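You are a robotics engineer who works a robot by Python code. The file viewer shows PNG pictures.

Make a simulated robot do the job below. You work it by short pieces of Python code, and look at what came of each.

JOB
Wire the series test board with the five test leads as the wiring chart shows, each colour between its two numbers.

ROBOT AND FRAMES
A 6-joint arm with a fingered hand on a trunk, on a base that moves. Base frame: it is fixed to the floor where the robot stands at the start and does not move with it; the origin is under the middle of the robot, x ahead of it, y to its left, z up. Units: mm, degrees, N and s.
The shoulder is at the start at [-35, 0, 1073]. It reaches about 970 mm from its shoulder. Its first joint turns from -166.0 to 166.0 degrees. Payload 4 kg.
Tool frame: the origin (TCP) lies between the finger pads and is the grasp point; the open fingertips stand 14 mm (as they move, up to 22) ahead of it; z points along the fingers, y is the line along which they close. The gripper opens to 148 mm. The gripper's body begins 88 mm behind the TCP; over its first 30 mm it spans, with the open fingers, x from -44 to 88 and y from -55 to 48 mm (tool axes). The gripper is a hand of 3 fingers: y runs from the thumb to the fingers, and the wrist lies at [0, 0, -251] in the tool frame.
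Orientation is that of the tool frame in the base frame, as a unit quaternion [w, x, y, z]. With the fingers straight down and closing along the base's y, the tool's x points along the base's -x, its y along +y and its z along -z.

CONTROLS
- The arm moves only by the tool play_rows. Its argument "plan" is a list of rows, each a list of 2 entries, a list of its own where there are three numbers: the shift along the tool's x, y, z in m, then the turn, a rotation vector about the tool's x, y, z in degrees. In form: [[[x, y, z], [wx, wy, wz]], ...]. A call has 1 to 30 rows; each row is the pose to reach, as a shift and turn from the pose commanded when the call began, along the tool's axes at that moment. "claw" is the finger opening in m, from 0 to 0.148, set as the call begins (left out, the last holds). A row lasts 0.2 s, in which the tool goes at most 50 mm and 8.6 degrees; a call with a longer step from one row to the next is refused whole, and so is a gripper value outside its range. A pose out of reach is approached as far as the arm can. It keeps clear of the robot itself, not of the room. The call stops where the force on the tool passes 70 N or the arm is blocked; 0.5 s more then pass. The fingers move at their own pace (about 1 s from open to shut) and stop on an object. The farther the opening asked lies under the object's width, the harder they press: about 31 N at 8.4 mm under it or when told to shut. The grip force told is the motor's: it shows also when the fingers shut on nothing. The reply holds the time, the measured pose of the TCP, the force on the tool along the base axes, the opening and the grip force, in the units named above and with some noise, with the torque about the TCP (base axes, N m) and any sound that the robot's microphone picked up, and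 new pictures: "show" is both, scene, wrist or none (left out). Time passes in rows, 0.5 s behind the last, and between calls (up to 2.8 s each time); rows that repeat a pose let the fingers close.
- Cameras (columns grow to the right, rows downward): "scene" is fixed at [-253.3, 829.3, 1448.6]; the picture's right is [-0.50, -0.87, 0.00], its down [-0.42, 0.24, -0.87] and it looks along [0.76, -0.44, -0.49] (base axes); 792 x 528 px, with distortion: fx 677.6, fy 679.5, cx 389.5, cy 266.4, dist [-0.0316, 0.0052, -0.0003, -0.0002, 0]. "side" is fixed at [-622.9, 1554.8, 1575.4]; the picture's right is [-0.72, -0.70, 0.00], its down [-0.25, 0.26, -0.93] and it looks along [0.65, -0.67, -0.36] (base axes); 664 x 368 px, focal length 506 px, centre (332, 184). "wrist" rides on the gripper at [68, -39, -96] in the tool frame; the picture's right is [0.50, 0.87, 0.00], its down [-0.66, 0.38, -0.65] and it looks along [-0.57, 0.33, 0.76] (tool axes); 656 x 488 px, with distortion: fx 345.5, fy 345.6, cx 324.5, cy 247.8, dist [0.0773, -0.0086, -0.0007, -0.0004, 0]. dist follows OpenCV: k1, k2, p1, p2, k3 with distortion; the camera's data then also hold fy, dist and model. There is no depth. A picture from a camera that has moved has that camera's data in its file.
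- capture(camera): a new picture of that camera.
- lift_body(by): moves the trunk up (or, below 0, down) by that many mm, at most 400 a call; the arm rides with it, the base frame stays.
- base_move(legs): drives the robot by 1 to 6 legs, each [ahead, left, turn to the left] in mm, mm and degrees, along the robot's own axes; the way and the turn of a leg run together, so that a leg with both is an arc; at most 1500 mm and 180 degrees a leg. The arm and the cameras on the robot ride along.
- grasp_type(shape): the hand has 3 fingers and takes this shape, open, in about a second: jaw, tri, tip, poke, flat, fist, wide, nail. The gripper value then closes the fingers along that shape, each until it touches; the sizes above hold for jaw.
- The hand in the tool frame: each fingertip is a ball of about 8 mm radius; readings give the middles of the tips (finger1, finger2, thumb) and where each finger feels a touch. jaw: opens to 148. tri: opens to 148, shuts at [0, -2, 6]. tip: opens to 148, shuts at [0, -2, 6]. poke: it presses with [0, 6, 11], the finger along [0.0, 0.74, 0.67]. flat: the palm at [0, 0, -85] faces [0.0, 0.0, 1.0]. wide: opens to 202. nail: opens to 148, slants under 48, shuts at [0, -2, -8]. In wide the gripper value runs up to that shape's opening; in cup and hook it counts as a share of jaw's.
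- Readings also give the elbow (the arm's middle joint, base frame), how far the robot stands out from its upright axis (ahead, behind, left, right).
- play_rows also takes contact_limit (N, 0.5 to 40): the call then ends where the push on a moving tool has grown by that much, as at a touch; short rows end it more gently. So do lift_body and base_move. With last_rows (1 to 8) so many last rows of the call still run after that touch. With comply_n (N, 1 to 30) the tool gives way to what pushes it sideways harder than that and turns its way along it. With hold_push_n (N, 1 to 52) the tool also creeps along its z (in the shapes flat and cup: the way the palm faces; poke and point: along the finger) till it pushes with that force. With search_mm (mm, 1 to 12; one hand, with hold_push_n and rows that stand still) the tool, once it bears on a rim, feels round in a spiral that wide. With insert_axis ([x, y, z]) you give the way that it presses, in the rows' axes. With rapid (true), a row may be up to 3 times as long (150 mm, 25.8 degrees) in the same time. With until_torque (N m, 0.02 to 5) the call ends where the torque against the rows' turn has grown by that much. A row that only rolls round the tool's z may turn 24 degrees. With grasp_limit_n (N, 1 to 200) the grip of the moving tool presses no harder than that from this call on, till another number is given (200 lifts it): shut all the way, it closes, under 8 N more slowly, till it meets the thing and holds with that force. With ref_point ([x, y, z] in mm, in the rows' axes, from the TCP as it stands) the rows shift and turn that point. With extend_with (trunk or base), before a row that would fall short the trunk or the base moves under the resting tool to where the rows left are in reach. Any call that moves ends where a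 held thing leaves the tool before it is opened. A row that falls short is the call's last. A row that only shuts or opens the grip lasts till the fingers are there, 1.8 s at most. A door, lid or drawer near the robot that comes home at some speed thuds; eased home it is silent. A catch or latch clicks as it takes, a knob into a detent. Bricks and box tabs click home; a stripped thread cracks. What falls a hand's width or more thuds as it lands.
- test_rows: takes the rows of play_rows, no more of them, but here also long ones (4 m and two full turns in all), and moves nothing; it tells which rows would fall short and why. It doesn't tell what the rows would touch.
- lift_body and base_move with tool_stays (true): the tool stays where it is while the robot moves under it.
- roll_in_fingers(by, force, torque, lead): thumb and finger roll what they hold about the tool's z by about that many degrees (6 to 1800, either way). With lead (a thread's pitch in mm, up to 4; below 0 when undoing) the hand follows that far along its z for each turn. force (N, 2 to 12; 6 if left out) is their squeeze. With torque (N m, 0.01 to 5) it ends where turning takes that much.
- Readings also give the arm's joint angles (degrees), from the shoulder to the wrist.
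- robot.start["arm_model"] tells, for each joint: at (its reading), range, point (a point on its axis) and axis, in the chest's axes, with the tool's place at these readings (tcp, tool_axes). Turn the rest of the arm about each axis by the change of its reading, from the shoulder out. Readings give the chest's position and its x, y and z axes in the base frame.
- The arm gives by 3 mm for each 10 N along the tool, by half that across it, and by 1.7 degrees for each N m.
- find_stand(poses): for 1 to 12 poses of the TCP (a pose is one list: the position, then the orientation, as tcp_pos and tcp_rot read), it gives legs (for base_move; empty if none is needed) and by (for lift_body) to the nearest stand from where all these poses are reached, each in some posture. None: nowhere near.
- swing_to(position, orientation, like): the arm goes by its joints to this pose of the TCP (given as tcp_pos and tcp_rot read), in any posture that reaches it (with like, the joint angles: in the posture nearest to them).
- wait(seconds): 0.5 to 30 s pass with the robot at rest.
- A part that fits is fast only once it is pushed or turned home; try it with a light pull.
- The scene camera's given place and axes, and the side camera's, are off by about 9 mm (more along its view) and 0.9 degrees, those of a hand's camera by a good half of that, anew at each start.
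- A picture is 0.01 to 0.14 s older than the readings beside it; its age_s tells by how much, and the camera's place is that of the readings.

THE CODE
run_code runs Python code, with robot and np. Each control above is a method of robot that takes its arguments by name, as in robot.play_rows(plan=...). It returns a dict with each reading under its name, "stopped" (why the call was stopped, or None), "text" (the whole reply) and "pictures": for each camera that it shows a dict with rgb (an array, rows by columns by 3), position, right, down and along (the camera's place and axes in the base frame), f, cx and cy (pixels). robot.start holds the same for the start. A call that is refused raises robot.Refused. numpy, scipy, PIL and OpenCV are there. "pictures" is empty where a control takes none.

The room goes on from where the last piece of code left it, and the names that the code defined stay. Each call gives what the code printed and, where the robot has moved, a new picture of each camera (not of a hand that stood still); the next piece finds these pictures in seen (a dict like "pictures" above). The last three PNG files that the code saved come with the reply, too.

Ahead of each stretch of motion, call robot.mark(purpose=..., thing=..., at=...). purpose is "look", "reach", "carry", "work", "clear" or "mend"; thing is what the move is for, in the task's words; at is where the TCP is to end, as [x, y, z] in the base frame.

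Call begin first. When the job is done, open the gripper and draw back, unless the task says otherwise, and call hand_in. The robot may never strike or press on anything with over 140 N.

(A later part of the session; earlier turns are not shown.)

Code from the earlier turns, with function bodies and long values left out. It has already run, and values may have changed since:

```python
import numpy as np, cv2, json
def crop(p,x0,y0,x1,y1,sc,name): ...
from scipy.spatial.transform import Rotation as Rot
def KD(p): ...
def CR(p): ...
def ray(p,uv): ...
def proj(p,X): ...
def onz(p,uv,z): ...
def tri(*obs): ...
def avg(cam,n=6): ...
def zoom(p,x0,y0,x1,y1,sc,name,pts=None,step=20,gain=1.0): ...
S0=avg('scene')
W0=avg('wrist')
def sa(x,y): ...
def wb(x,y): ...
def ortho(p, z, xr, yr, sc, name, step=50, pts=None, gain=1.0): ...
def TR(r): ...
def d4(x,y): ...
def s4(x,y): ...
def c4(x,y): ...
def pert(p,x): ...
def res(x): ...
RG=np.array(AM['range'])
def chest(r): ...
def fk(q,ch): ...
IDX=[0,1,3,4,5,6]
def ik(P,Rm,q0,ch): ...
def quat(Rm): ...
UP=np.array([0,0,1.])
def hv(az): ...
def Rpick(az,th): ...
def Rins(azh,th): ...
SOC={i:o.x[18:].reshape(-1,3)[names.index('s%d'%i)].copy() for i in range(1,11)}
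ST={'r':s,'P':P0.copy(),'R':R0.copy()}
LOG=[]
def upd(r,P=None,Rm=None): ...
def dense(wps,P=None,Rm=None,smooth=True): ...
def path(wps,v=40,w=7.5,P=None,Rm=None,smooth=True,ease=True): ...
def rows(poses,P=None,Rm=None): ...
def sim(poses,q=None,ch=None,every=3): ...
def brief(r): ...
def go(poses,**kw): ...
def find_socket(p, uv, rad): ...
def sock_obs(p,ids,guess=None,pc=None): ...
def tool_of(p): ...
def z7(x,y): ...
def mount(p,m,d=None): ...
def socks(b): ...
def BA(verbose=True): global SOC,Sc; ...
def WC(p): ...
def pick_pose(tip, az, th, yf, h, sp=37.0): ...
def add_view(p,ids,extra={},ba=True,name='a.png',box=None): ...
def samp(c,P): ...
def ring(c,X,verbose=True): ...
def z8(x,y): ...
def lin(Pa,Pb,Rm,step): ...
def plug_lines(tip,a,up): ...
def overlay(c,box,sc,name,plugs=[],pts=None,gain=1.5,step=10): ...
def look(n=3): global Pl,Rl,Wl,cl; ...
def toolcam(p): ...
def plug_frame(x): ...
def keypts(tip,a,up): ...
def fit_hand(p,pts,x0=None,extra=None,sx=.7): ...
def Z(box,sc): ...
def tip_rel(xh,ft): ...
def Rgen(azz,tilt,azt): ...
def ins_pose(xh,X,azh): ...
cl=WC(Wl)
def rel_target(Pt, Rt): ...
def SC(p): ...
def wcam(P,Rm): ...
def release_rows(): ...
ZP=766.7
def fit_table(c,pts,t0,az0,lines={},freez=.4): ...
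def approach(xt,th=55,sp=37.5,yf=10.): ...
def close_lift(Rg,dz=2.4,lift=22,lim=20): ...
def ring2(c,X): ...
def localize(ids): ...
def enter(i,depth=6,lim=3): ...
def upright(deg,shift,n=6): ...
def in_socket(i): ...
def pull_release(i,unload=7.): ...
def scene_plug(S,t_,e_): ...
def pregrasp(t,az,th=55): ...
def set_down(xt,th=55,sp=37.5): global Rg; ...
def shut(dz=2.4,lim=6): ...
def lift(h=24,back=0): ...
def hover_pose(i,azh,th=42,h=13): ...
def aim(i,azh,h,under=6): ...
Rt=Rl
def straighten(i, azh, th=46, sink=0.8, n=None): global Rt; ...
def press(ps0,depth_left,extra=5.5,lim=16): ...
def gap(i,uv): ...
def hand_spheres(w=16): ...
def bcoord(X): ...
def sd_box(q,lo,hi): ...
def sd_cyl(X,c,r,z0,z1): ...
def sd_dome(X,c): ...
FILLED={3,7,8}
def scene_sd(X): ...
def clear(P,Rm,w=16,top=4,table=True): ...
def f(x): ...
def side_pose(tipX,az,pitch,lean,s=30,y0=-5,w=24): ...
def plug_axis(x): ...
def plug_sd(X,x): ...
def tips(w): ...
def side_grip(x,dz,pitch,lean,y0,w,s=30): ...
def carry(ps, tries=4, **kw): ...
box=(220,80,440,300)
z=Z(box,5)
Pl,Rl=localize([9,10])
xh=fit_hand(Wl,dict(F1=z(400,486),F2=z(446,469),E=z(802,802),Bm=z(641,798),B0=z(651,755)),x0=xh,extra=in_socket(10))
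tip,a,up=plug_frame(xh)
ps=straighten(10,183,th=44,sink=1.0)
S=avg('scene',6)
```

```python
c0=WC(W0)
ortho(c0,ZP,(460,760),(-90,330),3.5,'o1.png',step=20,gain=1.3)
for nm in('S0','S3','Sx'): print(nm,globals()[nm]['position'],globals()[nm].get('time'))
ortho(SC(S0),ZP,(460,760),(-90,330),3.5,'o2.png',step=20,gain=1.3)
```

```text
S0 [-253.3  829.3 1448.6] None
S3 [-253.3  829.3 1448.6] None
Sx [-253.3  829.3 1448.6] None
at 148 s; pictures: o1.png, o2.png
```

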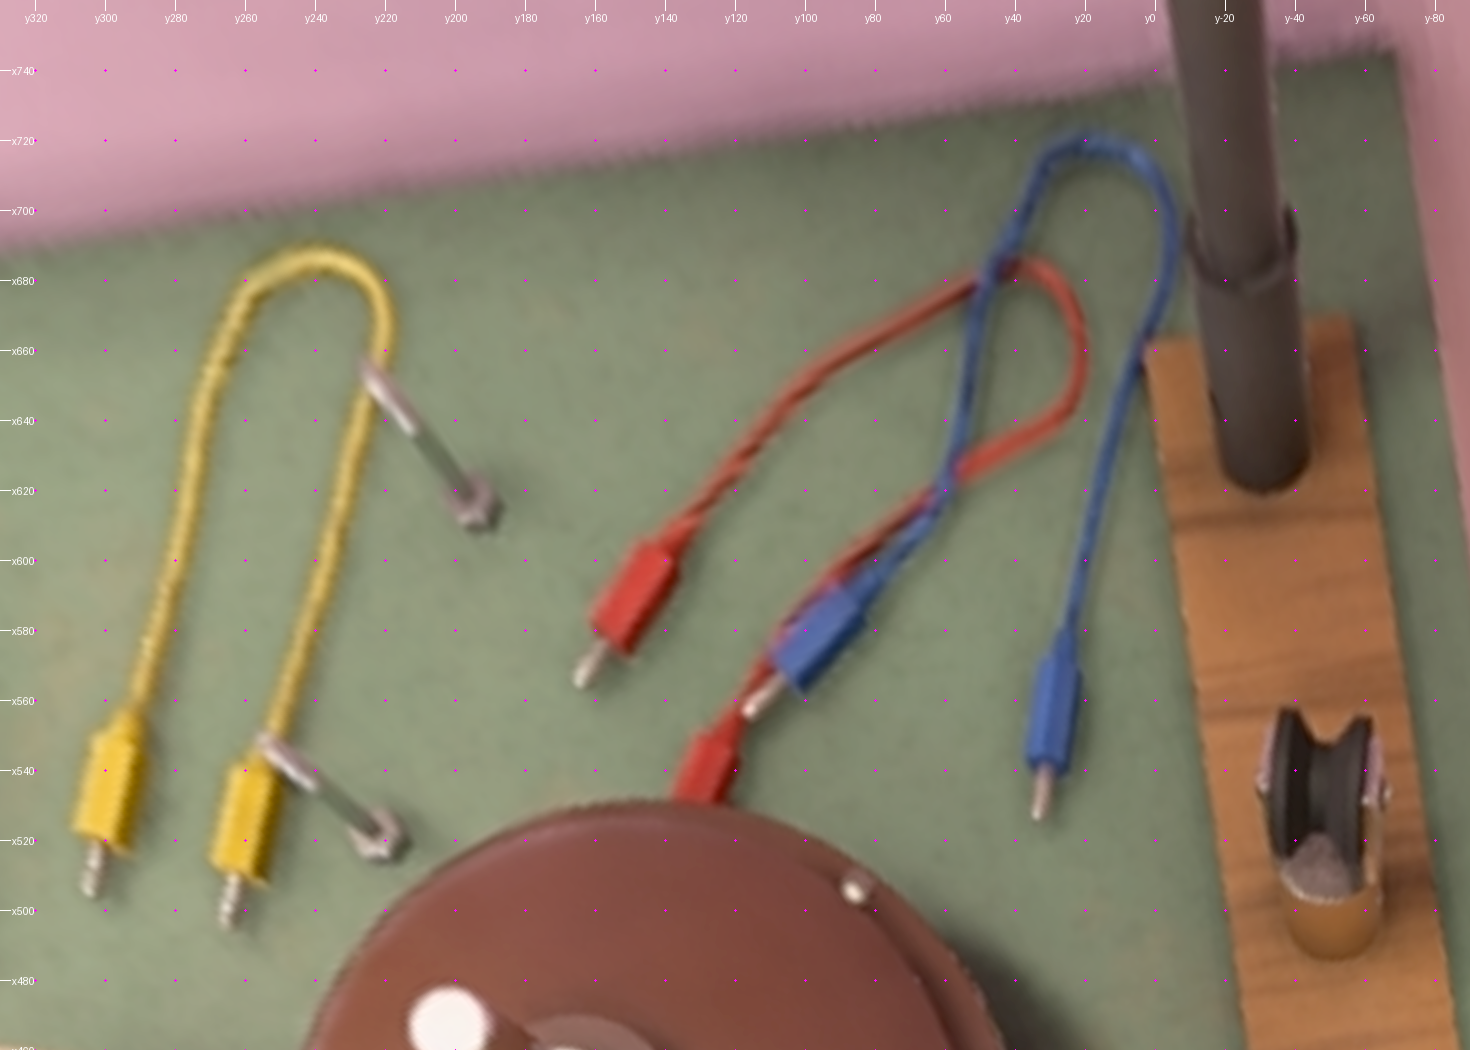

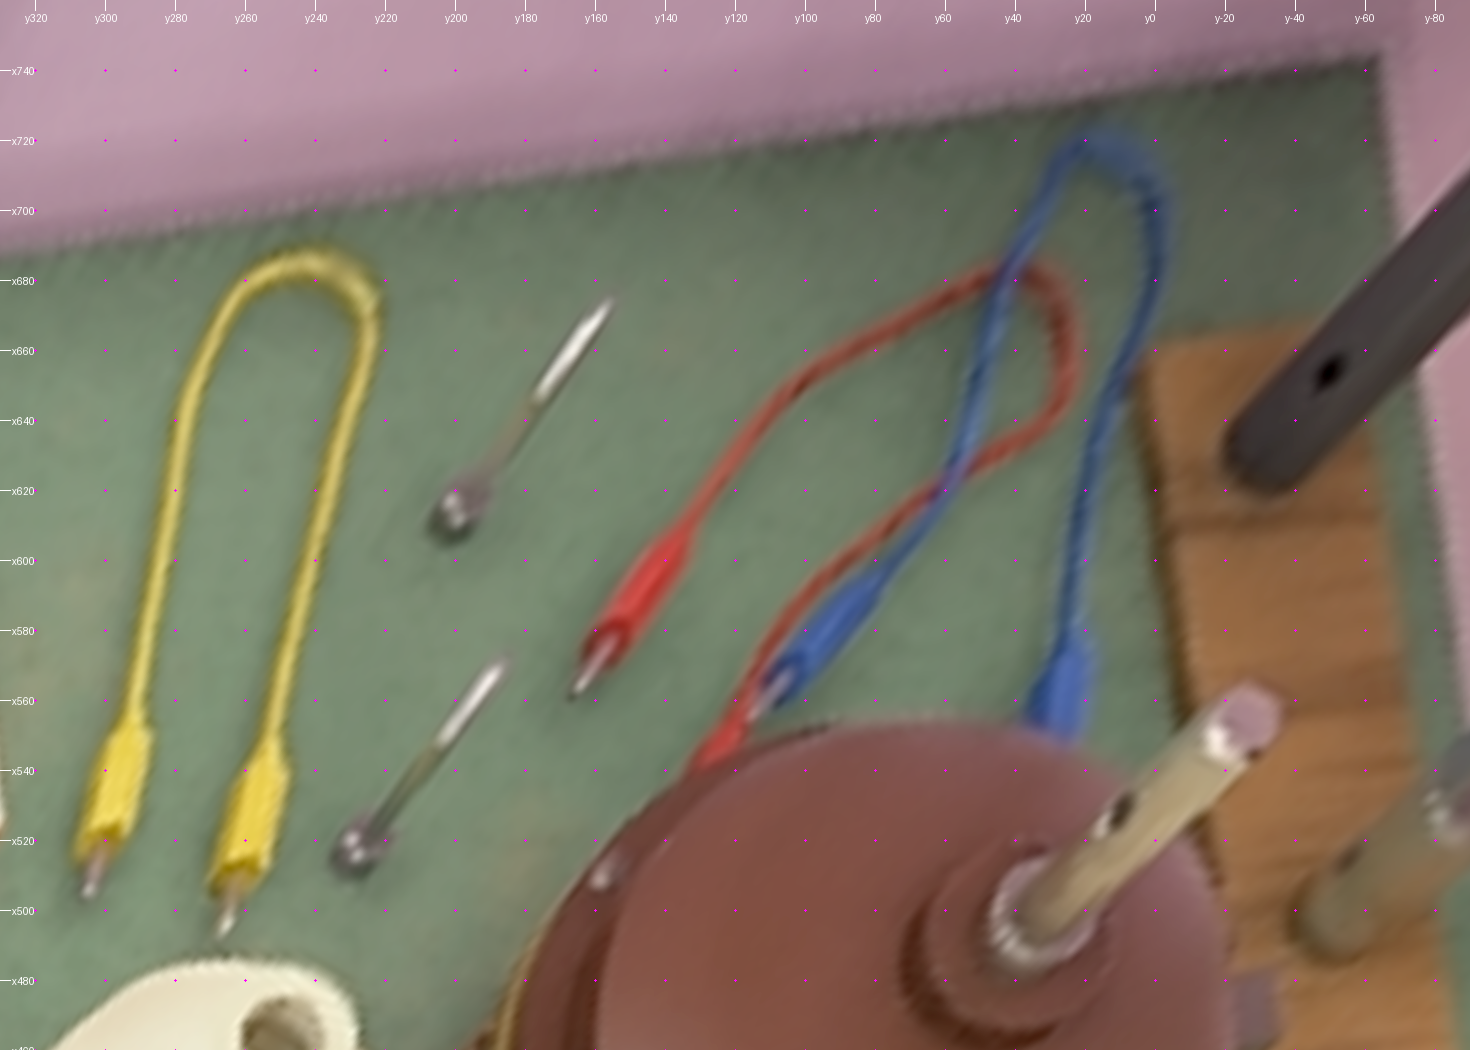

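```python
def arm_clear(q,top=2):
    pts=fk(q,chest(ST['r']))[2]; best={}
    for nm,A,B,rad in(('fore',pts[3],pts[5],55),('upper',pts[1],pts[3],68)):
        for f in np.linspace(0,1,13):
            for k,v in scene_sd(A+(B-A)*f).items():
                if k not in best or v-rad<best[k][0]: best[k]=(round(float(v-rad)),nm)
    return sorted([(v[0],k,v[1]) for k,v in best.items()])[:top]
def check(ps,w=16,every=2,top=2):
    o=sim(ps,every=0); qp=np.array(ST['r']['joint angles'])
    for i,((p_,r_),(q,_)) in enumerate(zip(ps,o)):
        bad=(q<RG[:,0]-1e-6).any() or (q>RG[:,1]+1e-6).any() or np.linalg.norm(fk(q,chest(ST['r']))[0]-p_)>1
        if i%every==0 or i==len(ps)-1 or bad: print(i,p_.round(),q[IDX].round(),'dq%.0f'%np.abs(q-qp).max(),clear(p_,r_,w=w,top=top),arm_clear(q,1),'BAD' if bad else '')
        qp=q
    return o
xb=np.array([526,33,ZP,171.5,0.])
Ps,Rs=side_grip(xb,0,3,0,-4.5,32)
print(Ps,Rs.round(2),clear(Ps,Rs,w=32))
Pp=Ps+UP*27
wps=[(np.array([478,345,868.]),Rgen(0,40,175)),(np.array([520,200,878.]),Rgen(-8,30,135)),(np.array([548,65,850.]),Rgen(-10,14,95)),(Pp,Rs)]
ps=path(wps,v=32,w=7); print(len(ps)); o=check(ps,w=32)
```

```text
[554.69  24.16 775.88] [[ 0.99 -0.15  0.05]
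 [-0.15 -0.99 -0.01]
 [ 0.05 -0.   -1.  ]] [(19.4, 'rod', 'f1'), (25.1, 'shackle', 'f2'), (37.8, 'motor', 'f2'), (46.3, 'fan', 'wrist')]
18
0 [481. 373. 851.] [ -29.    2.  128. -101.   23.  117.] dq6 [(16.7, 'plug10', 'f1'), (23.9, 'plate', 'th')] [(169, 'dome1', 'fore')] 
2 [483. 328. 869.] [-23.  -2. 125. -70.  20.  93.] dq13 [(35.3, 'dome1', 'th'), (41.2, 'plug10', 'f1')] [(189, 'dome1', 'fore')] 
4 [497. 279. 873.] [-15.  -2. 122. -49.  19.  80.] dq11 [(41.4, 'dome1', 'th'), (60.3, 'bolt2', 'f2')] [(148, 'fan', 'fore')] 
6 [511. 230. 876.] [ -8.  -0. 117. -26.  21.  66.] dq11 [(46.5, 'motor', 'f2'), (48.2, 'bolt2', 'th')] [(102, 'fan', 'fore')] 
8 [523. 183. 874.] [ -1.   2. 112. -11.  26.  59.] dq6 [(32.0, 'motor', 'f2'), (47.0, 'bolt2', 'th')] [(61, 'fan', 'fore')] 
10 [532. 141. 866.] [  5.   6. 106.  -3.  32.  60.] dq4 [(20.6, 'fan', 'wrist'), (24.3, 'motor', 'f2')] [(28, 'fan', 'fore')] 
12 [541.  98. 857.] [11. 11. 98.  3. 40. 63.] dq4 [(-0.9, 'fan', 'wrist'), (23.9, 'motor', 'f2')] [(6, 'fan', 'fore')] 
14 [549.  58. 841.] [15. 18. 89.  6. 48. 69.] dq5 [(-1.7, 'fan', 'wrist'), (32.3, 'motor', 'f2')] [(6, 'fan', 'fore')] 
16 [554.  30. 809.] [18. 26. 80.  5. 57. 77.] dq4 [(19.7, 'fan', 'wrist'), (24.5, 'rod', 'f1')] [(23, 'fan', 'fore')] 
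17 [555.  24. 803.] [18. 28. 78.  5. 59. 78.] dq2 [(19.4, 'rod', 'f1'), (25.6, 'fan', 'wrist')] [(28, 'fan', 'fore')]
at 148 s; pictures: none, as the robot has not moved
```

```python
Ps,Rs=side_grip(xb,0,5,0,-4.5,32)
Rp=Rot.from_rotvec(np.radians(5)*hv(171.5+90)).as_matrix()@Rs
Pp=Ps+UP*26+[-1,0,0]
wps=[(np.array([470,335,872.]),Rgen(2,43,172)),(np.array([512,190,882.]),Rgen(2,38,135)),(np.array([538,55,858.]),Rgen(0,28,95)),(Pp,Rp)]
ps=path(wps,v=32,w=6.5); print(len(ps)); o=check(ps,w=32)
print(clear(Ps,Rs,w=32))
```

```text
20
0 [479. 373. 851.] [ -29.    2.  129. -105.   23.  122.] dq2 [(17.9, 'plug10', 'f1'), (23.7, 'plate', 'th')] [(167, 'dome1', 'fore')] 
2 [473. 329. 871.] [-23.  -4. 130. -90.  18. 114.] dq8 [(31.5, 'dome1', 'th'), (47.8, 'plug10', 'f1')] [(186, 'dome1', 'fore')] 
4 [486. 281. 876.] [-14.  -5. 128. -75.  11. 105.] dq9 [(35.9, 'dome1', 'th'), (65.3, 'motor', 'f2')] [(171, 'fan', 'fore')] 
6 [499. 233. 879.] [ -5.  -4. 126. -28.   7.  66.] dq29 [(43.0, 'motor', 'f2'), (55.3, 'bolt2', 'th')] [(136, 'fan', 'fore')] 
8 [512. 187. 880.] [  3.  -3. 122.  17.  10.  28.] dq15 [(30.4, 'motor', 'f2'), (52.6, 'bolt2', 'th')] [(108, 'fan', 'fore')] 
10 [520. 146. 874.] [  8.   0. 118.  25.  16.  29.] dq3 [(21.7, 'motor', 'f2'), (66.2, 'bolt2', 'th')] [(88, 'fan', 'fore')] 
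12 [528. 106. 867.] [ 14.   4. 113.  27.  21.  35.] dq3 [(22.3, 'motor', 'f2'), (67.6, 'fan', 'wrist')] [(75, 'fan', 'fore')] 
14 [536.  66. 859.] [ 18.   8. 107.  27.  27.  44.] dq5 [(29.1, 'motor', 'f2'), (60.6, 'fan', 'wrist')] [(68, 'fan', 'fore')] 
16 [545.  42. 834.] [19. 15. 98. 16. 36. 61.] dq10 [(31.0, 'motor', 'f2'), (43.0, 'fan', 'wrist')] [(50, 'fan', 'fore')] 
18 [552.  27. 808.] [19. 22. 89.  9. 46. 74.] dq5 [(28.7, 'shackle', 'f2'), (29.9, 'rod', 'f1')] [(42, 'fan', 'fore')] 
19 [553.  24. 803.] [19. 24. 86.  8. 48. 76.] dq2 [(25.9, 'rod', 'f1'), (26.2, 'shackle', 'f2')] [(41, 'fan', 'fore')] 
[(21.1, 'rod', 'f1'), (25.3, 'shackle', 'f2'), (36.6, 'motor', 'f2'), (48.2, 'fan', 'wrist')]
at 148 s; pictures: none, as the robot has not moved
```

```python
wps=[(np.array([472,335,872.]),Rgen(0,39,172)),(np.array([512,190,884.]),Rgen(0,32,135)),(np.array([538,55,858.]),Rgen(0,26,95)),(Pp,Rp)]
ps=path(wps,v=32,w=6.5); print(len(ps)); o=check(ps,w=32)
ok=all(clear(p_,r_,w=32,top=1)[0][0]>12 for p_,r_ in ps) and all(arm_clear(q,1)[0][0]>25 for q,_ in o)
print(ok)
if ok:
    robot.mark(purpose='reach',thing='plug of the blue test lead',at=Ps.tolist())
    r=go(ps,claw=0.032)
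    look()
    box=(220,60,440,280); overlay(cl,box,5,'w.png',plugs=[(xb[:3],hv(xb[3]),UP)])
```

```text
20
0 [480. 374. 850.] [ -29.    2.  128. -102.   23.  119.] dq5 [(17.3, 'plug10', 'f1'), (23.1, 'plate', 'th')] [(168, 'dome1', 'fore')] 
2 [474. 334. 870.] [-24.  -3. 126. -72.  20.  94.] dq18 [(35.4, 'dome1', 'th'), (42.2, 'plug10', 'f1')] [(192, 'dome1', 'fore')] 
4 [485. 287. 876.] [-16.  -4. 124. -50.  16.  79.] dq11 [(38.8, 'dome1', 'th'), (69.4, 'bolt2', 'f2')] [(160, 'fan', 'fore')] 
6 [498. 240. 880.] [ -7.  -3. 121. -22.  16.  58.] dq14 [(47.8, 'motor', 'f2'), (58.6, 'dome1', 'th')] [(121, 'fan', 'fore')] 
8 [511. 194. 882.] [  1.  -2. 118.   1.  19.  43.] dq10 [(33.6, 'motor', 'f2'), (54.6, 'bolt2', 'th')] [(88, 'fan', 'fore')] 
10 [519. 152. 877.] [  7.   1. 114.  12.  22.  40.] dq4 [(23.8, 'motor', 'f2'), (61.9, 'fan', 'wrist')] [(69, 'fan', 'fore')] 
12 [527. 111. 869.] [ 12.   4. 111.  18.  25.  42.] dq3 [(22.9, 'motor', 'f2'), (52.4, 'fan', 'wrist')] [(59, 'fan', 'fore')] 
14 [535.  71. 861.] [ 18.   8. 106.  22.  30.  47.] dq3 [(28.2, 'motor', 'f2'), (51.2, 'fan', 'wrist')] [(58, 'fan', 'fore')] 
16 [544.  43. 837.] [19. 15. 98. 16. 37. 61.] dq9 [(31.3, 'motor', 'f2'), (40.0, 'fan', 'wrist')] [(47, 'fan', 'fore')] 
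18 [552.  27. 808.] [19. 22. 89.  9. 46. 74.] dq5 [(28.9, 'shackle', 'f2'), (30.0, 'rod', 'f1')] [(41, 'fan', 'fore')] 
19 [553.  24. 803.] [19. 24. 86.  8. 48. 76.] dq2 [(25.9, 'rod', 'f1'), (26.2, 'shackle', 'f2')] [(41, 'fan', 'fore')] 
True
stopped None | time 152.8 | tcp_pos [551.5, 24.6, 803.3] | tcp_rot [0.006, 0.993, -0.076, 0.088] | ft_force [0.3, 0.7, 0.7] | wrist_torque [-0.02, 0.0, -0.03] | width 31.9 | grip_force 0.1 | fingertips [[20.5, 12.2, 6.4], [-20.8, 12.0, 6.1], [-0.1, -24.1, 5.8]] | joint angles [18.6, 23.1, 0.0, 87.1, 7.7, 47.6, 76.1] | joints allow a turn about the tool's z of [90.0, -240.0] | trunk travel left (down, up) [-76.0, 241.0] | robot x, y, heading [0.9, 197.0, -0.4] | chest position [-55.8, 199.6, 929.5]
tool [549.94  25.46 803.  ] cmd [553.49  24.19 802.59] tips [[569.2, 10.2, 800.3], [528.9, 16.5, 793.4], [554.5, 49.1, 797.3]]
at 153 s; pictures: scene, wrist, side, w.png
```

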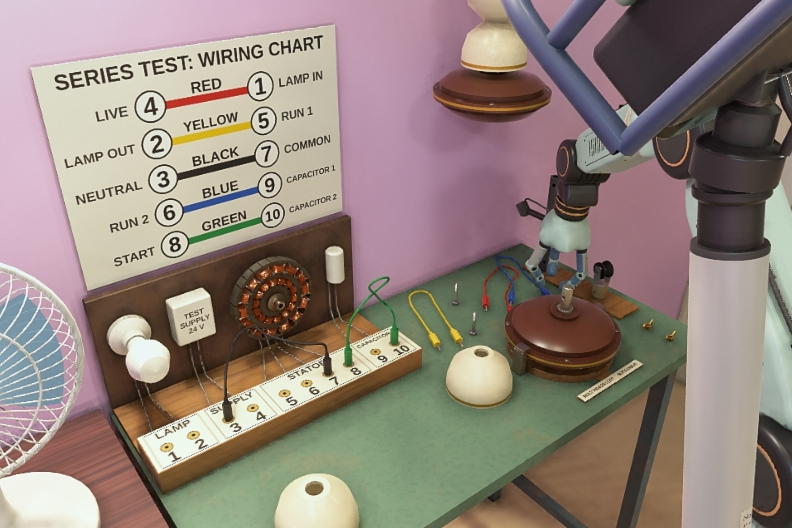

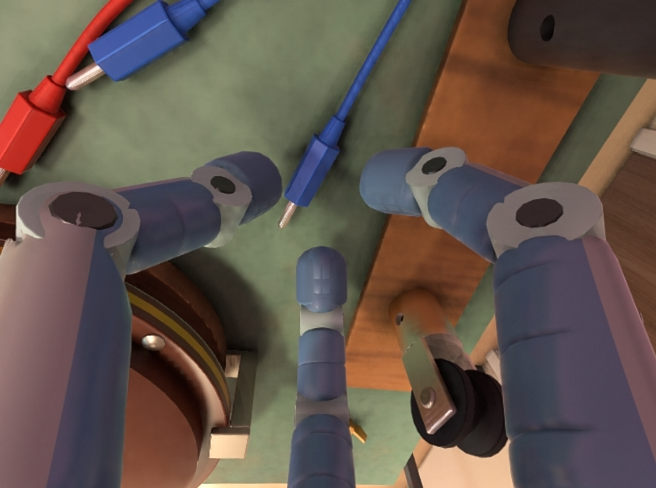

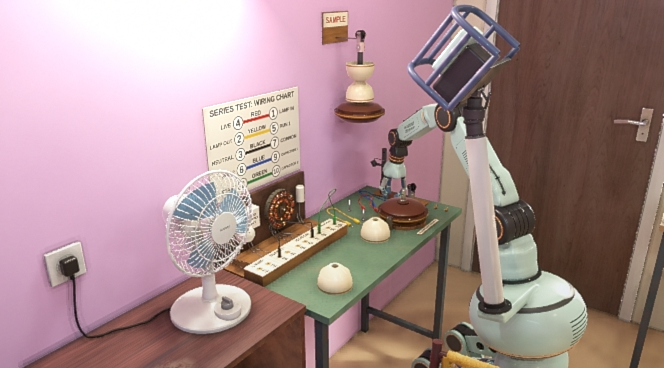

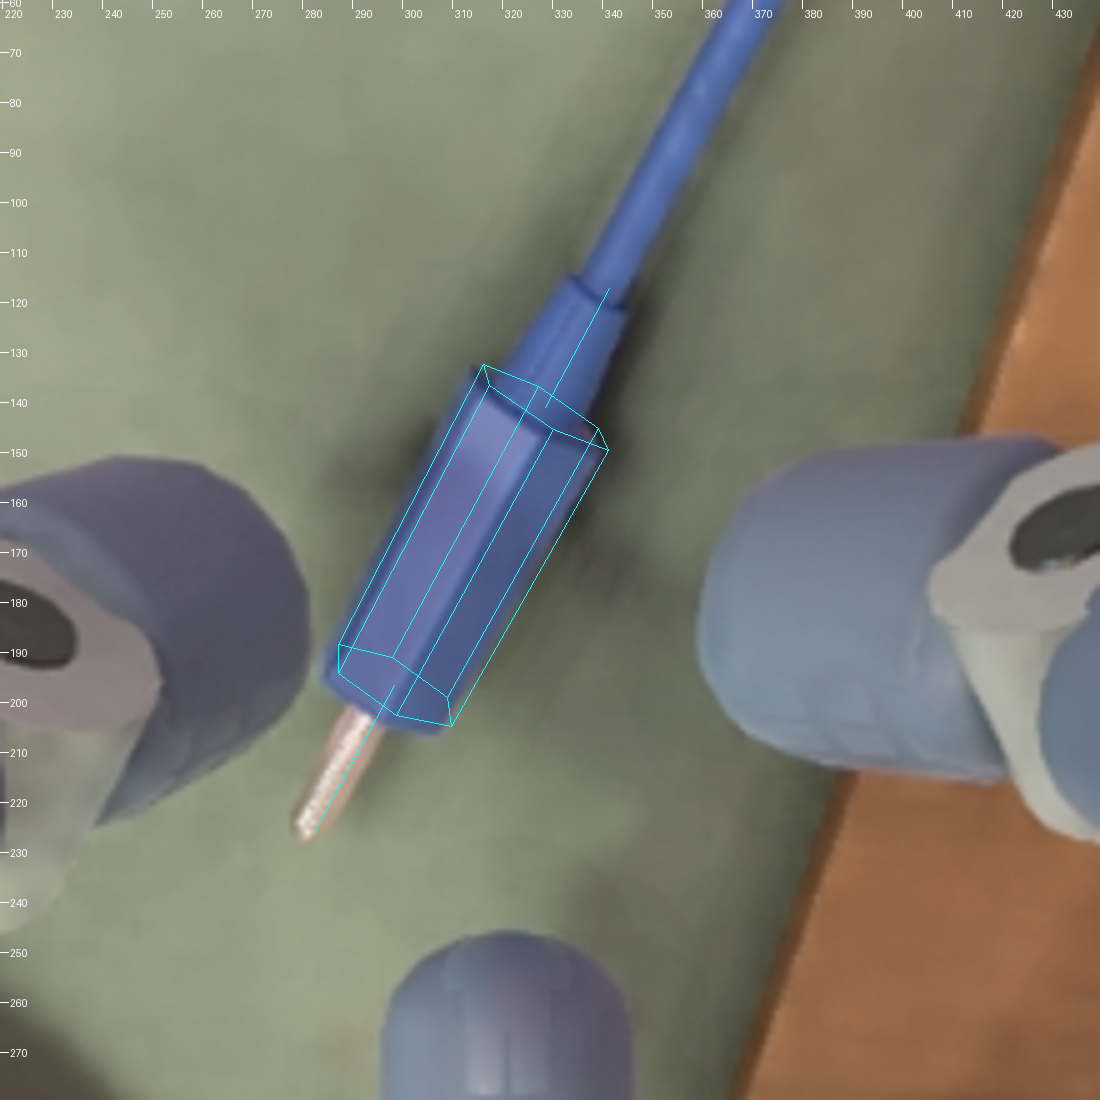

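```python
xb=np.array([525.4,33.7,ZP,171.5,0.])
Ps,Rs=side_grip(xb,0,1,0,-4.2,32); print(clear(Ps,Rs,w=32))
Pg,Rg=rel_target(Ps,Rs)
ps=path([(Pg+UP*9,Rg),(Pg+UP*3,Rg)],v=8,w=3)
r=go(ps)
r=go(lin(ST['P'],Pg-UP*4,Rg,0.8),contact_limit=3)
look(); zoom(Wl,*box,4,'w0.png',gain=1.4,step=10)
```

```text
[(18.8, 'rod', 'f1'), (25.8, 'shackle', 'f2'), (37.9, 'motor', 'f2'), (44.6, 'fan', 'wrist')]
stopped None | time 154.3 | tcp_pos [554.6, 24.4, 779.4] | tcp_rot [0.0, 0.997, -0.076, 0.01] | ft_force [0.9, 0.3, -0.2] | wrist_torque [0.02, 0.03, 0.01] | width 31.9 | grip_force 0.1 | fingertips [[20.5, 12.2, 6.4], [-20.8, 12.0, 6.1], [-0.1, -24.1, 5.8]] | joint angles [17.8, 30.8, 0.0, 76.4, 4.9, 59.3, 78.8] | joints allow a turn about the tool's z of [90.0, -250.0] | trunk travel left (down, up) [-76.0, 241.0] | robot x, y, heading [0.9, 197.0, -0.4] | chest position [-56.0, 199.6, 929.5]
stopped stopped in row 8: the force on the tool changed by as much as was asked; the commanded pose now lies on the row's line, as far along as the tool got | time 156.5 | tcp_pos [554.8, 24.2, 774.3] | tcp_rot [0.0, 0.997, -0.076, 0.01] | ft_force [0.1, 0.6, 2.0] | wrist_torque [0.0, 0.04, -0.03] | width 31.5 | grip_force 0.1 | fingertips [[20.5, 12.2, 6.4], [-19.5, 11.8, 6.2], [-0.1, -24.1, 5.8]] | touch [None, [-20.9, 8.2, 14.6], None] | joint angles [17.8, 31.0, 0.0, 76.7, 4.9, 58.8, 78.8] | joints allow a turn about the tool's z of [90.0, -250.0] | trunk travel left (down, up) [-76.0, 241.0] | robot x, y, heading [0.9, 197.0, -0.4] | chest position [-56.0, 199.7, 929.5] | stopped in row 8 the force on the tool changed by as much as was asked; the commanded pose now lies on the row's line, as far along as the tool got
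tool [552.51  24.1  776.38] cmd [554.8  24.2 774.3] tips [[571.1, 9.0, 770.3], [531.6, 15.3, 769.8], [556.1, 47.9, 770.6]]
at 156 s; pictures: scene, wrist, side, w0.png
```

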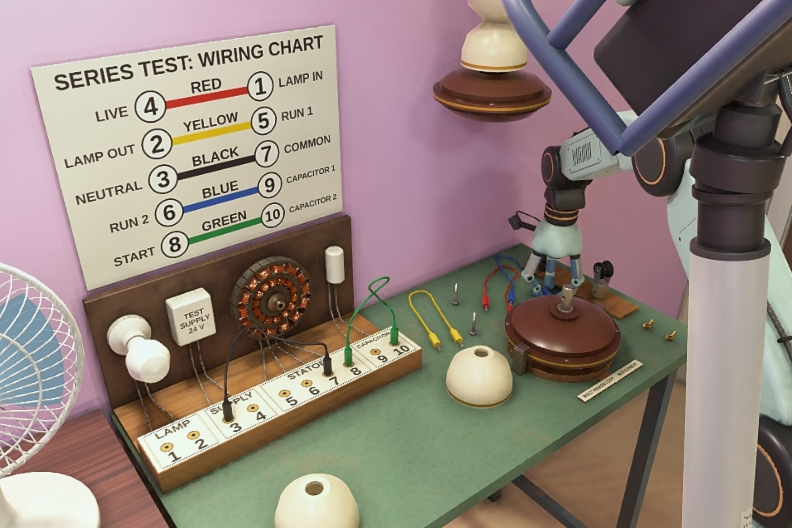

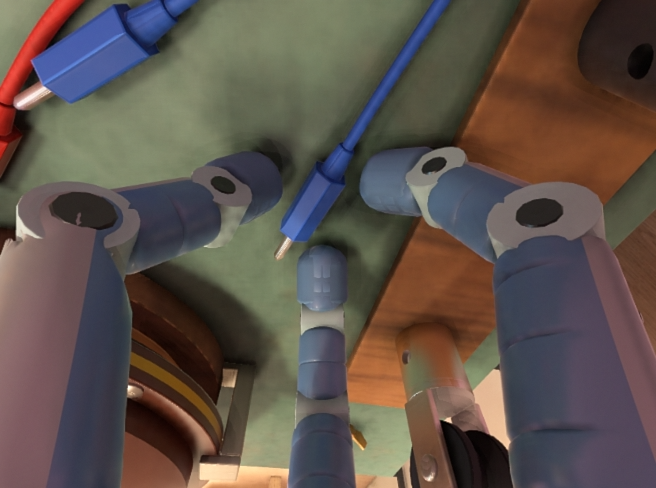

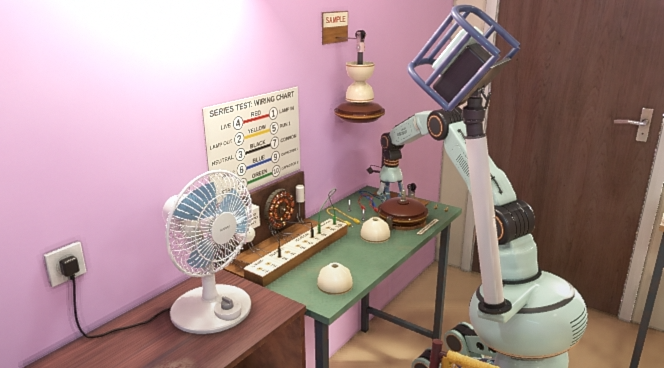

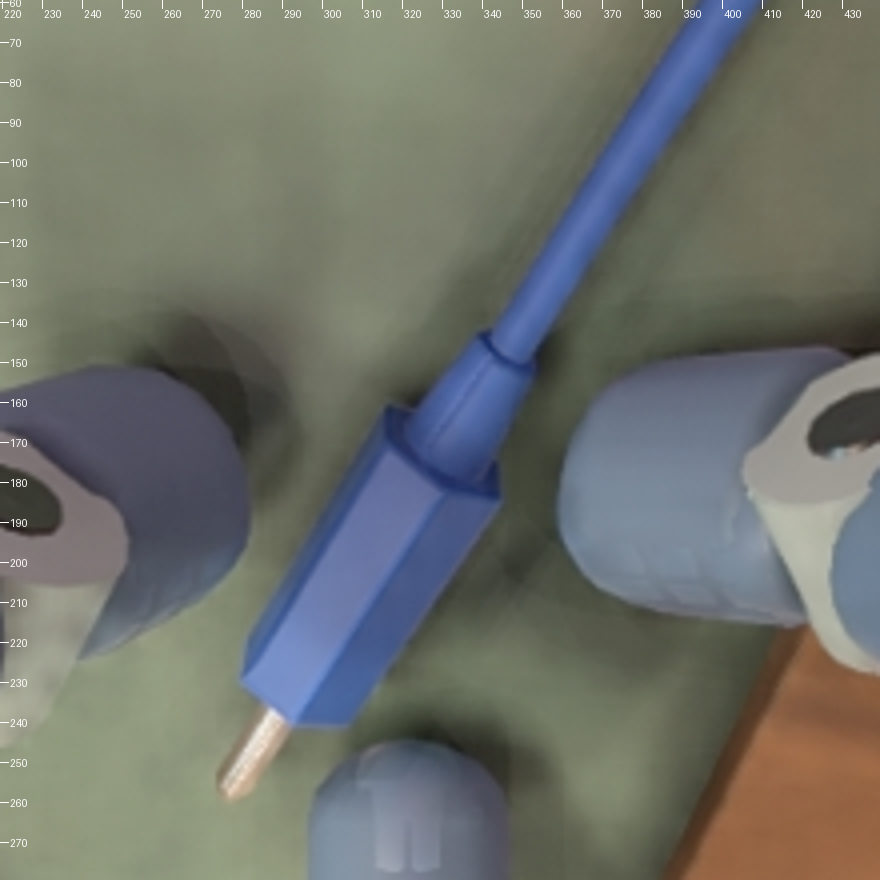

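```python
ST['R']=Rg; Pb=ST['P'].copy(); Pc=Pb-UP*1.0
r=go([(Pb-UP*.5,Rg)]+[(Pc,Rg)]*5,claw=0.0,grasp_limit_n=8)
robot.mark(purpose='carry',thing='blue test lead, to open bench for a new grip',at=[385,440,778])
P=ST['P'].copy()
r=go([(P+UP*d+np.array([-1,0,0])*b,Rot.from_rotvec(np.radians(an)*hv(261.5)).as_matrix()@Rg) for d,b,an in((2,0,0),(5,0,.5),(10,.5,2),(17,1.5,4),(25,3,7))])
look(); zoom(Wl,*box,4,'w0.png',gain=1.4,step=10)
```

```text
stopped None | time 158.4 | tcp_pos [555.7, 25.1, 774.8] | tcp_rot [0.0, 0.997, -0.076, 0.011] | ft_force [1.2, 0.4, 3.7] | mean force [1.4, -0.02, 3.65] | wrist_torque [0.06, -0.02, -0.05] | width 11.9 | grip_force 4.8 | fingertips [[3.8, 5.2, 4.9], [-8.8, 5.7, 4.1], [0.2, -15.8, 6.2]] | touch [[3.3, 0.5, 7.5], None, [-0.3, -10.2, 9.2]] | joint angles [17.7, 31.1, 0.0, 76.7, 5.0, 58.7, 78.8] | joints allow a turn about the tool's z of [90.0, -250.0] | trunk travel left (down, up) [-76.0, 241.0] | robot x, y, heading [0.9, 197.0, -0.4] | chest position [-56.0, 199.7, 929.5]
stopped None | time 159.9 | tcp_pos [552.3, 23.8, 797.6] | tcp_rot [0.005, 0.995, -0.075, 0.069] | ft_force [0.3, -1.3, -1.2] | wrist_torque [-0.01, 0.01, 0.0] | width 10.9 | grip_force 4.8 | fingertips [[3.8, 5.2, 4.9], [-8.8, 5.7, 4.1], [-0.2, -15.1, 6.2]] | touch [None, None, [-0.4, -9.6, 9.6]] | joint angles [18.4, 24.8, 0.0, 84.7, 7.0, 50.5, 76.9] | joints allow a turn about the tool's z of [90.0, -250.0] | trunk travel left (down, up) [-76.0, 241.0] | robot x, y, heading [0.9, 197.0, -0.4] | chest position [-55.7, 199.5, 929.5]
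tool [550.3   24.34 798.7 ] cmd [551.8  24.2 798.3] tips [[553.9, 18.5, 794.4], [541.4, 19.9, 793.4], [553.2, 39.2, 792.5]]
at 160 s; pictures: scene, wrist, side, w0.png
```

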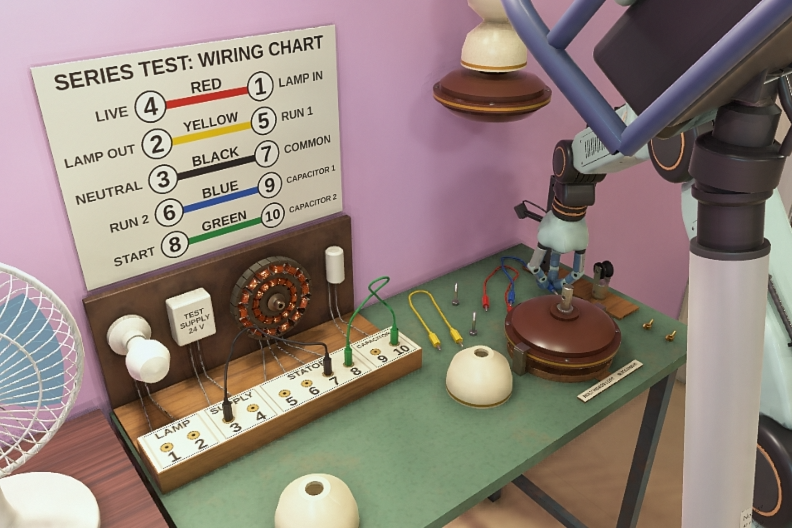

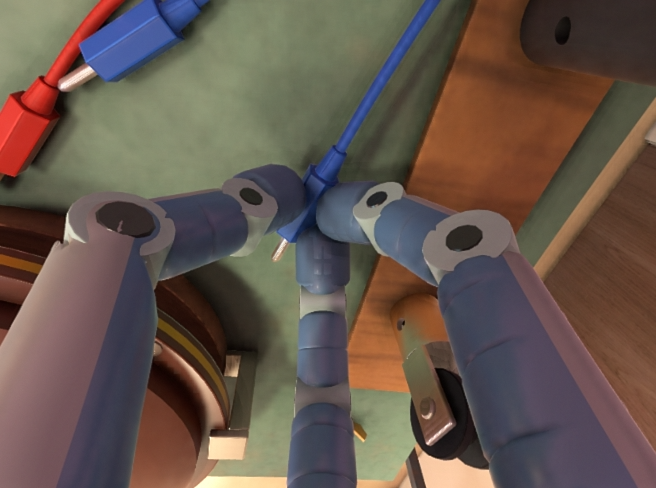

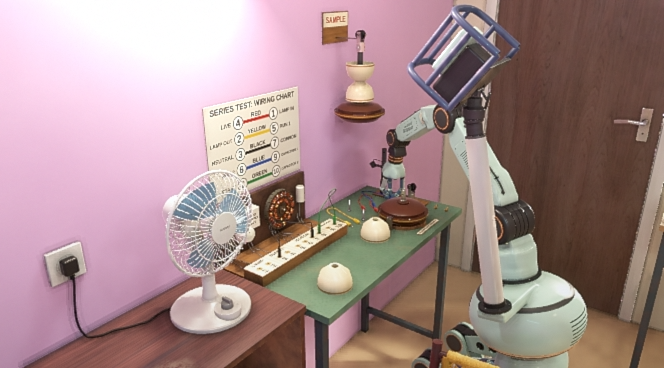

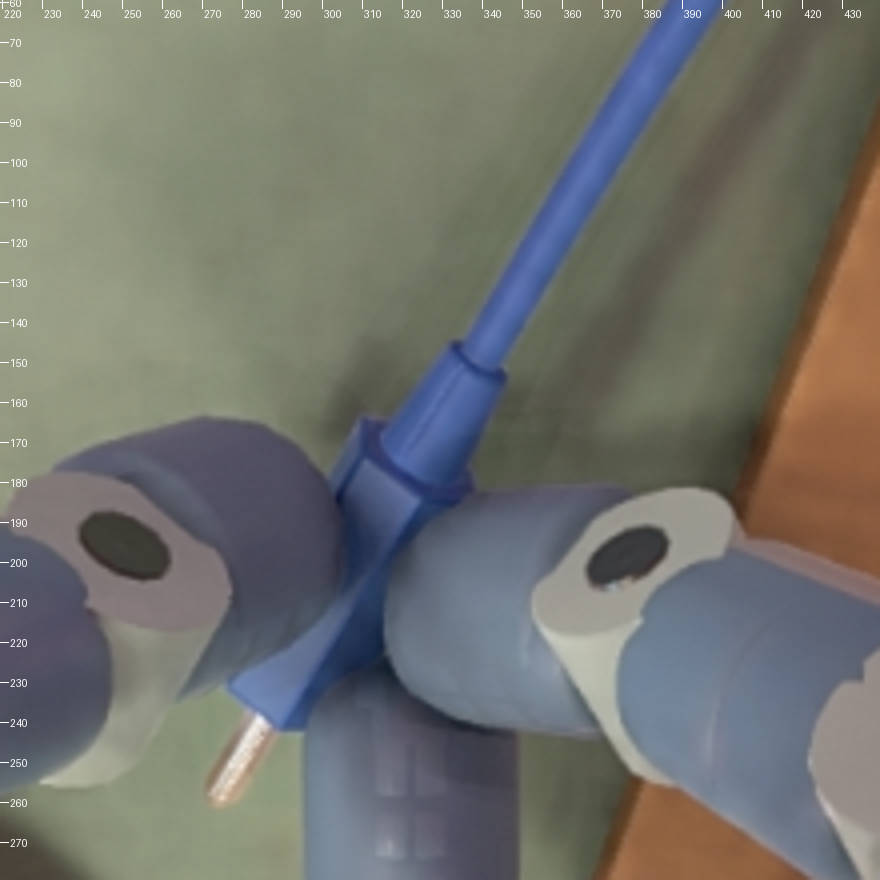

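```python
def Rside(az,pitch,lean=0): return side_pose(None,az,pitch,lean)
wps=[(np.array([545,25,870.]),Rside(171.5,24)),(np.array([530,22,990.]),Rside(174,40)),(np.array([515,14,1110.]),Rside(177,50)),(np.array([485,10,1225.]),Rside(180,52))]
ps=path(wps,v=30,w=5); print(len(ps)); o=check(ps,w=11)
print(robot.test_rows(plan=rows(ps))['text'][:200])
```

```text
18
0 [551.  24. 806.] [19. 23. 86.  8. 49. 76.] dq2 [(27.9, 'shackle', 'f2'), (31.8, 'rod', 'f1')] [(40, 'fan', 'fore')] 
2 [548.  25. 842.] [20. 16. 94. 12. 41. 72.] dq4 [(32.3, 'fan', 'wrist'), (38.2, 'shackle', 'f2')] [(39, 'fan', 'fore')] 
4 [542.  24. 891.] [ 22.   8. 100.  18.  34.  65.] dq4 [(49.9, 'fan', 'wrist'), (55.1, 'rod', 'f1')] [(57, 'fan', 'fore')] 
6 [535.  23. 947.] [ 24.   2. 103.  26.  32.  56.] dq4 [(41.9, 'fan', 'cam'), (70.0, 'rod', 'f1')] [(86, 'fan', 'fore')] 
8 [ 528.   21. 1003.] [ 27.  -4. 104.  35.  33.  48.] dq4 [(11.6, 'fan', 'cam'), (84.9, 'rod', 'f1')] [(116, 'fan', 'fore')] 
10 [ 521.   17. 1058.] [ 30.  -8. 102.  40.  37.  42.] dq3 [(23.6, 'fan', 'cam'), (121.8, 'rod', 'f1')] [(148, 'fan', 'fore')] 
12 [ 513.   14. 1114.] [ 34. -11.  99.  44.  42.  39.] dq3 [(41.5, 'fan', 'th'), (164.4, 'rod', 'f2')] [(184, 'fan', 'fore')] 
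14 [ 500.   12. 1168.] [ 38. -12.  93.  45.  50.  40.] dq4 [(53.3, 'fan', 'th'), (215.1, 'rod', 'f2')] [(224, 'fan', 'fore')] 
16 [ 487.   10. 1216.] [ 42. -12.  86.  45.  58.  41.] dq3 [(74.7, 'fan', 'th'), (228.6, 'wall', 'f1')] [(240, 'fan', 'fore')] 
17 [ 485.   10. 1225.] [ 43. -12.  84.  46.  60.  41.] dq2 [(81.5, 'fan', 'th'), (231.1, 'wall', 'f1')] [(244, 'fan', 'fore')] 
every row is in reach
fingertips at the last pose, as now bent (base frame): [[491.0, 5.0, 1225.0], [482.0, 4.0, 1216.0], [490.0, 25.0, 1222.0]]
at 160 s; pictures: scene, wrist, side
```

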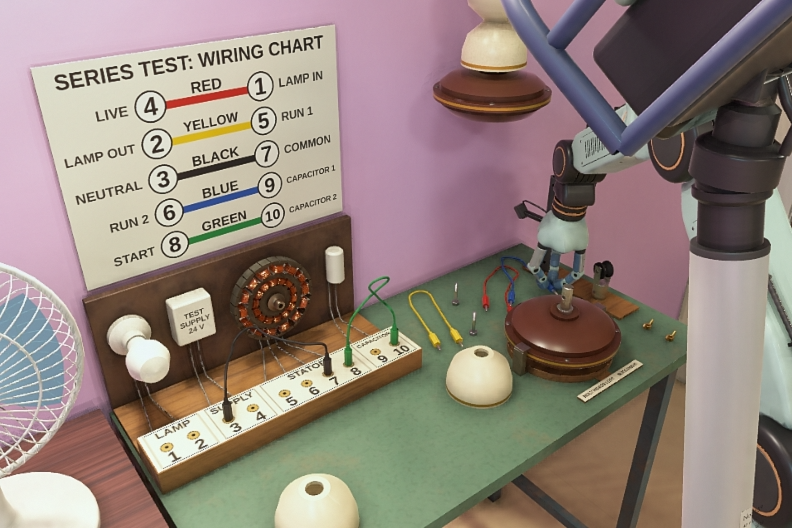

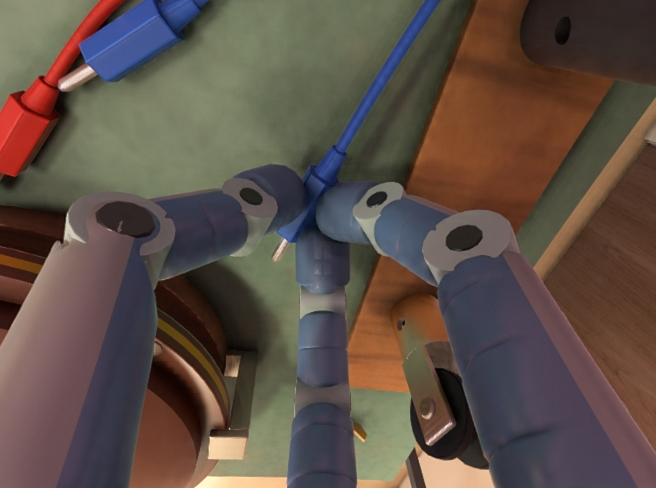

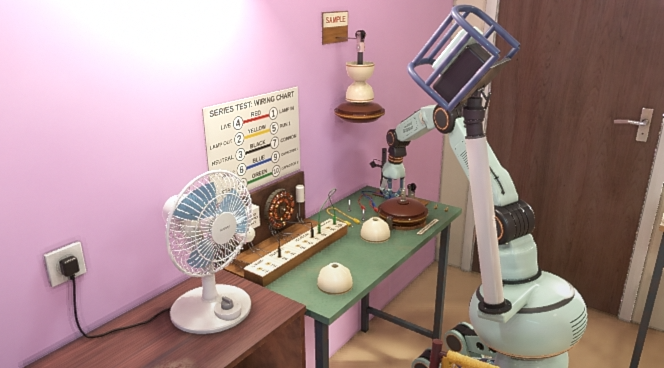

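```python
wps=[(np.array([541,22,870.]),Rside(171.5,25)),(np.array([512,12,985.]),Rside(172,42)),(np.array([498,8,1105.]),Rside(176,50)),(np.array([480,10,1225.]),Rside(180,52))]
ps=path(wps,v=28,w=5); print(len(ps)); o=check(ps,w=11,every=3)
ok=min(clear(p_,r_,w=11,top=1)[0][0] for p_,r_ in ps); print(ok)
if ok>22:
    r=go(ps)
    look()
    S=avg('scene',3); zoom(S,400,0,700,380,3,'s_z.png',step=20)
```

```text
19
0 [551.  24. 805.] [19. 23. 87.  8. 49. 75.] dq2 [(27.6, 'shackle', 'f2'), (32.0, 'rod', 'f1')] [(40, 'fan', 'fore')] 
3 [542.  22. 860.] [21. 12. 98. 15. 36. 68.] dq4 [(42.7, 'shackle', 'f2'), (44.6, 'fan', 'wrist')] [(52, 'fan', 'fore')] 
6 [524.  16. 936.] [ 25.   1. 107.  29.  29.  54.] dq5 [(58.2, 'fan', 'cam'), (78.0, 'rod', 'f1')] [(99, 'fan', 'fore')] 
9 [ 509.   11. 1013.] [ 30.  -7. 109.  41.  31.  41.] dq3 [(33.0, 'fan', 'cam'), (103.1, 'rod', 'f1')] [(144, 'fan', 'fore')] 
12 [ 499.    9. 1092.] [ 35. -12. 104.  46.  39.  37.] dq3 [(57.2, 'fan', 'th'), (157.4, 'rod', 'f2')] [(186, 'fan', 'fore')] 
15 [ 488.    9. 1170.] [ 40. -13.  94.  46.  51.  39.] dq4 [(63.6, 'fan', 'th'), (222.9, 'rod', 'f2')] [(235, 'fan', 'fore')] 
18 [ 480.   10. 1225.] [ 44. -13.  85.  46.  60.  41.] dq2 [(84.4, 'fan', 'th'), (236.0, 'wall', 'f1')] [(249, 'fan', 'fore')] 
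27.6
stopped None | time 164.4 | tcp_pos [479.7, 10.1, 1225.3] | tcp_rot [0.0, 0.897, -0.003, 0.441] | ft_force [-0.2, -0.2, -0.1] | wrist_torque [-0.04, -0.01, 0.01] | width 10.5 | grip_force 5.2 | fingertips [[3.8, 5.2, 4.9], [-8.8, 5.7, 4.1], [-0.2, -15.1, 6.2]] | touch [[0.9, 2.3, 8.5], None, [-0.5, -10.5, 9.1]] | joint angles [43.4, -12.9, 0.0, 85.3, 46.2, 59.6, 41.0] | joints allow a turn about the tool's z of [130.0, -210.0] | trunk travel left (down, up) [-76.0, 241.0] | robot x, y, heading [0.9, 197.0, -0.4] | chest position [-55.9, 199.6, 929.5]
tool [ 477.81   10.54 1224.37] cmd [ 480.   10. 1225.] tips [[484.0, 5.3, 1224.4], [475.6, 4.9, 1214.9], [482.7, 25.6, 1220.4]]
at 166 s; pictures: scene, wrist, side, s_z.png
```

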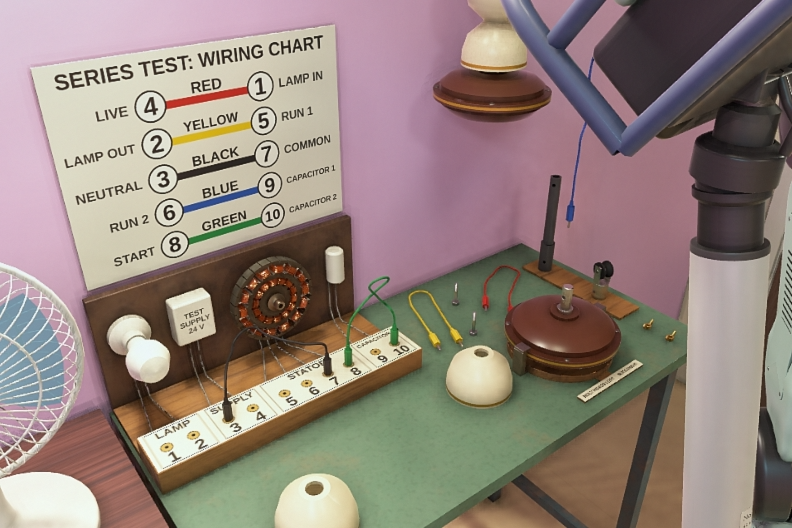

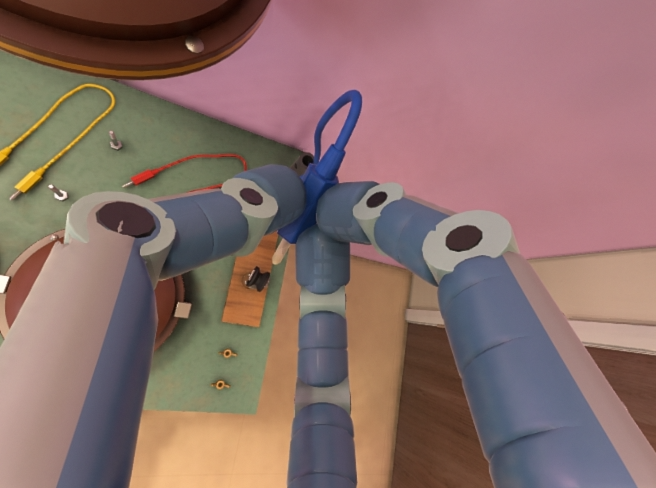

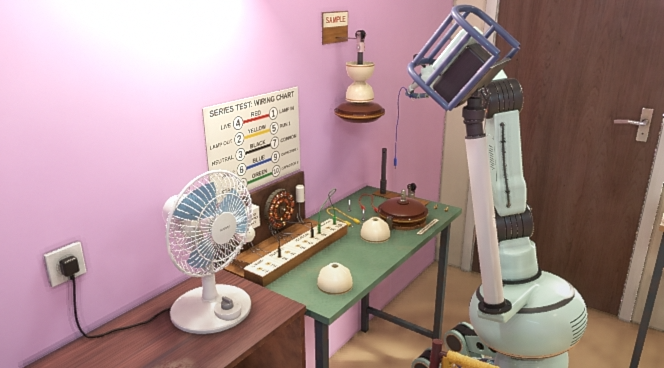

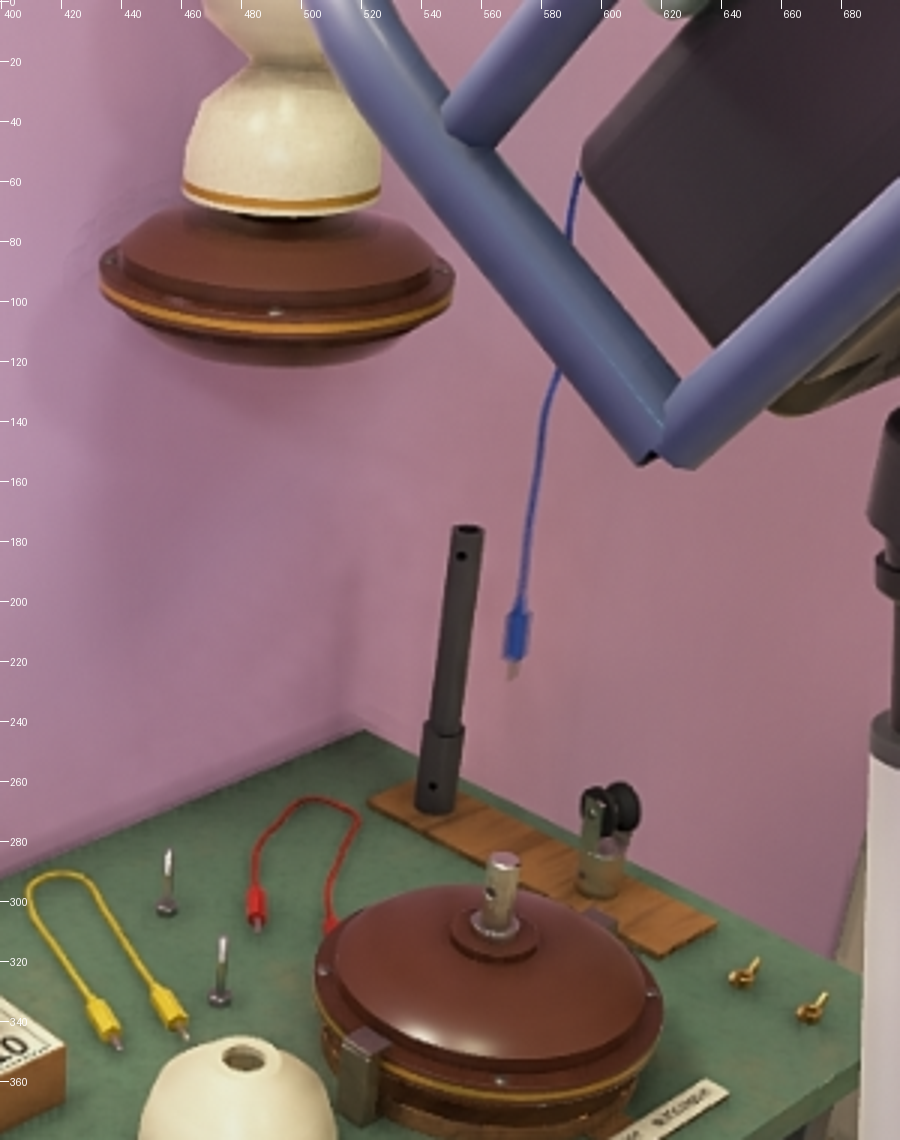

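```python
D=avg('side',4); zoom(D,370,70,430,180,8,'d_z.png',step=10)
def DC(D): return pert(D,[2.06,1.46,-1.84,0.01,-0.46,0.06])
o_,d_=ray(SC(S),(570.3,226))
for x in(520,530,540,550,560):
    X=o_+d_*(x-o_[0])/d_[0]; print(X,proj(DC(D),X))
```

```text
[520.    25.57 922.97] [396.84 166.67]
[530.    15.27 916.28] [396.35 167.09]
[540.     4.98 909.6 ] [395.87 167.5 ]
[550.    -5.32 902.91] [395.39 167.9 ]
[560.   -15.62 896.23] [394.92 168.3 ]
at 168 s; pictures: d_z.png
```

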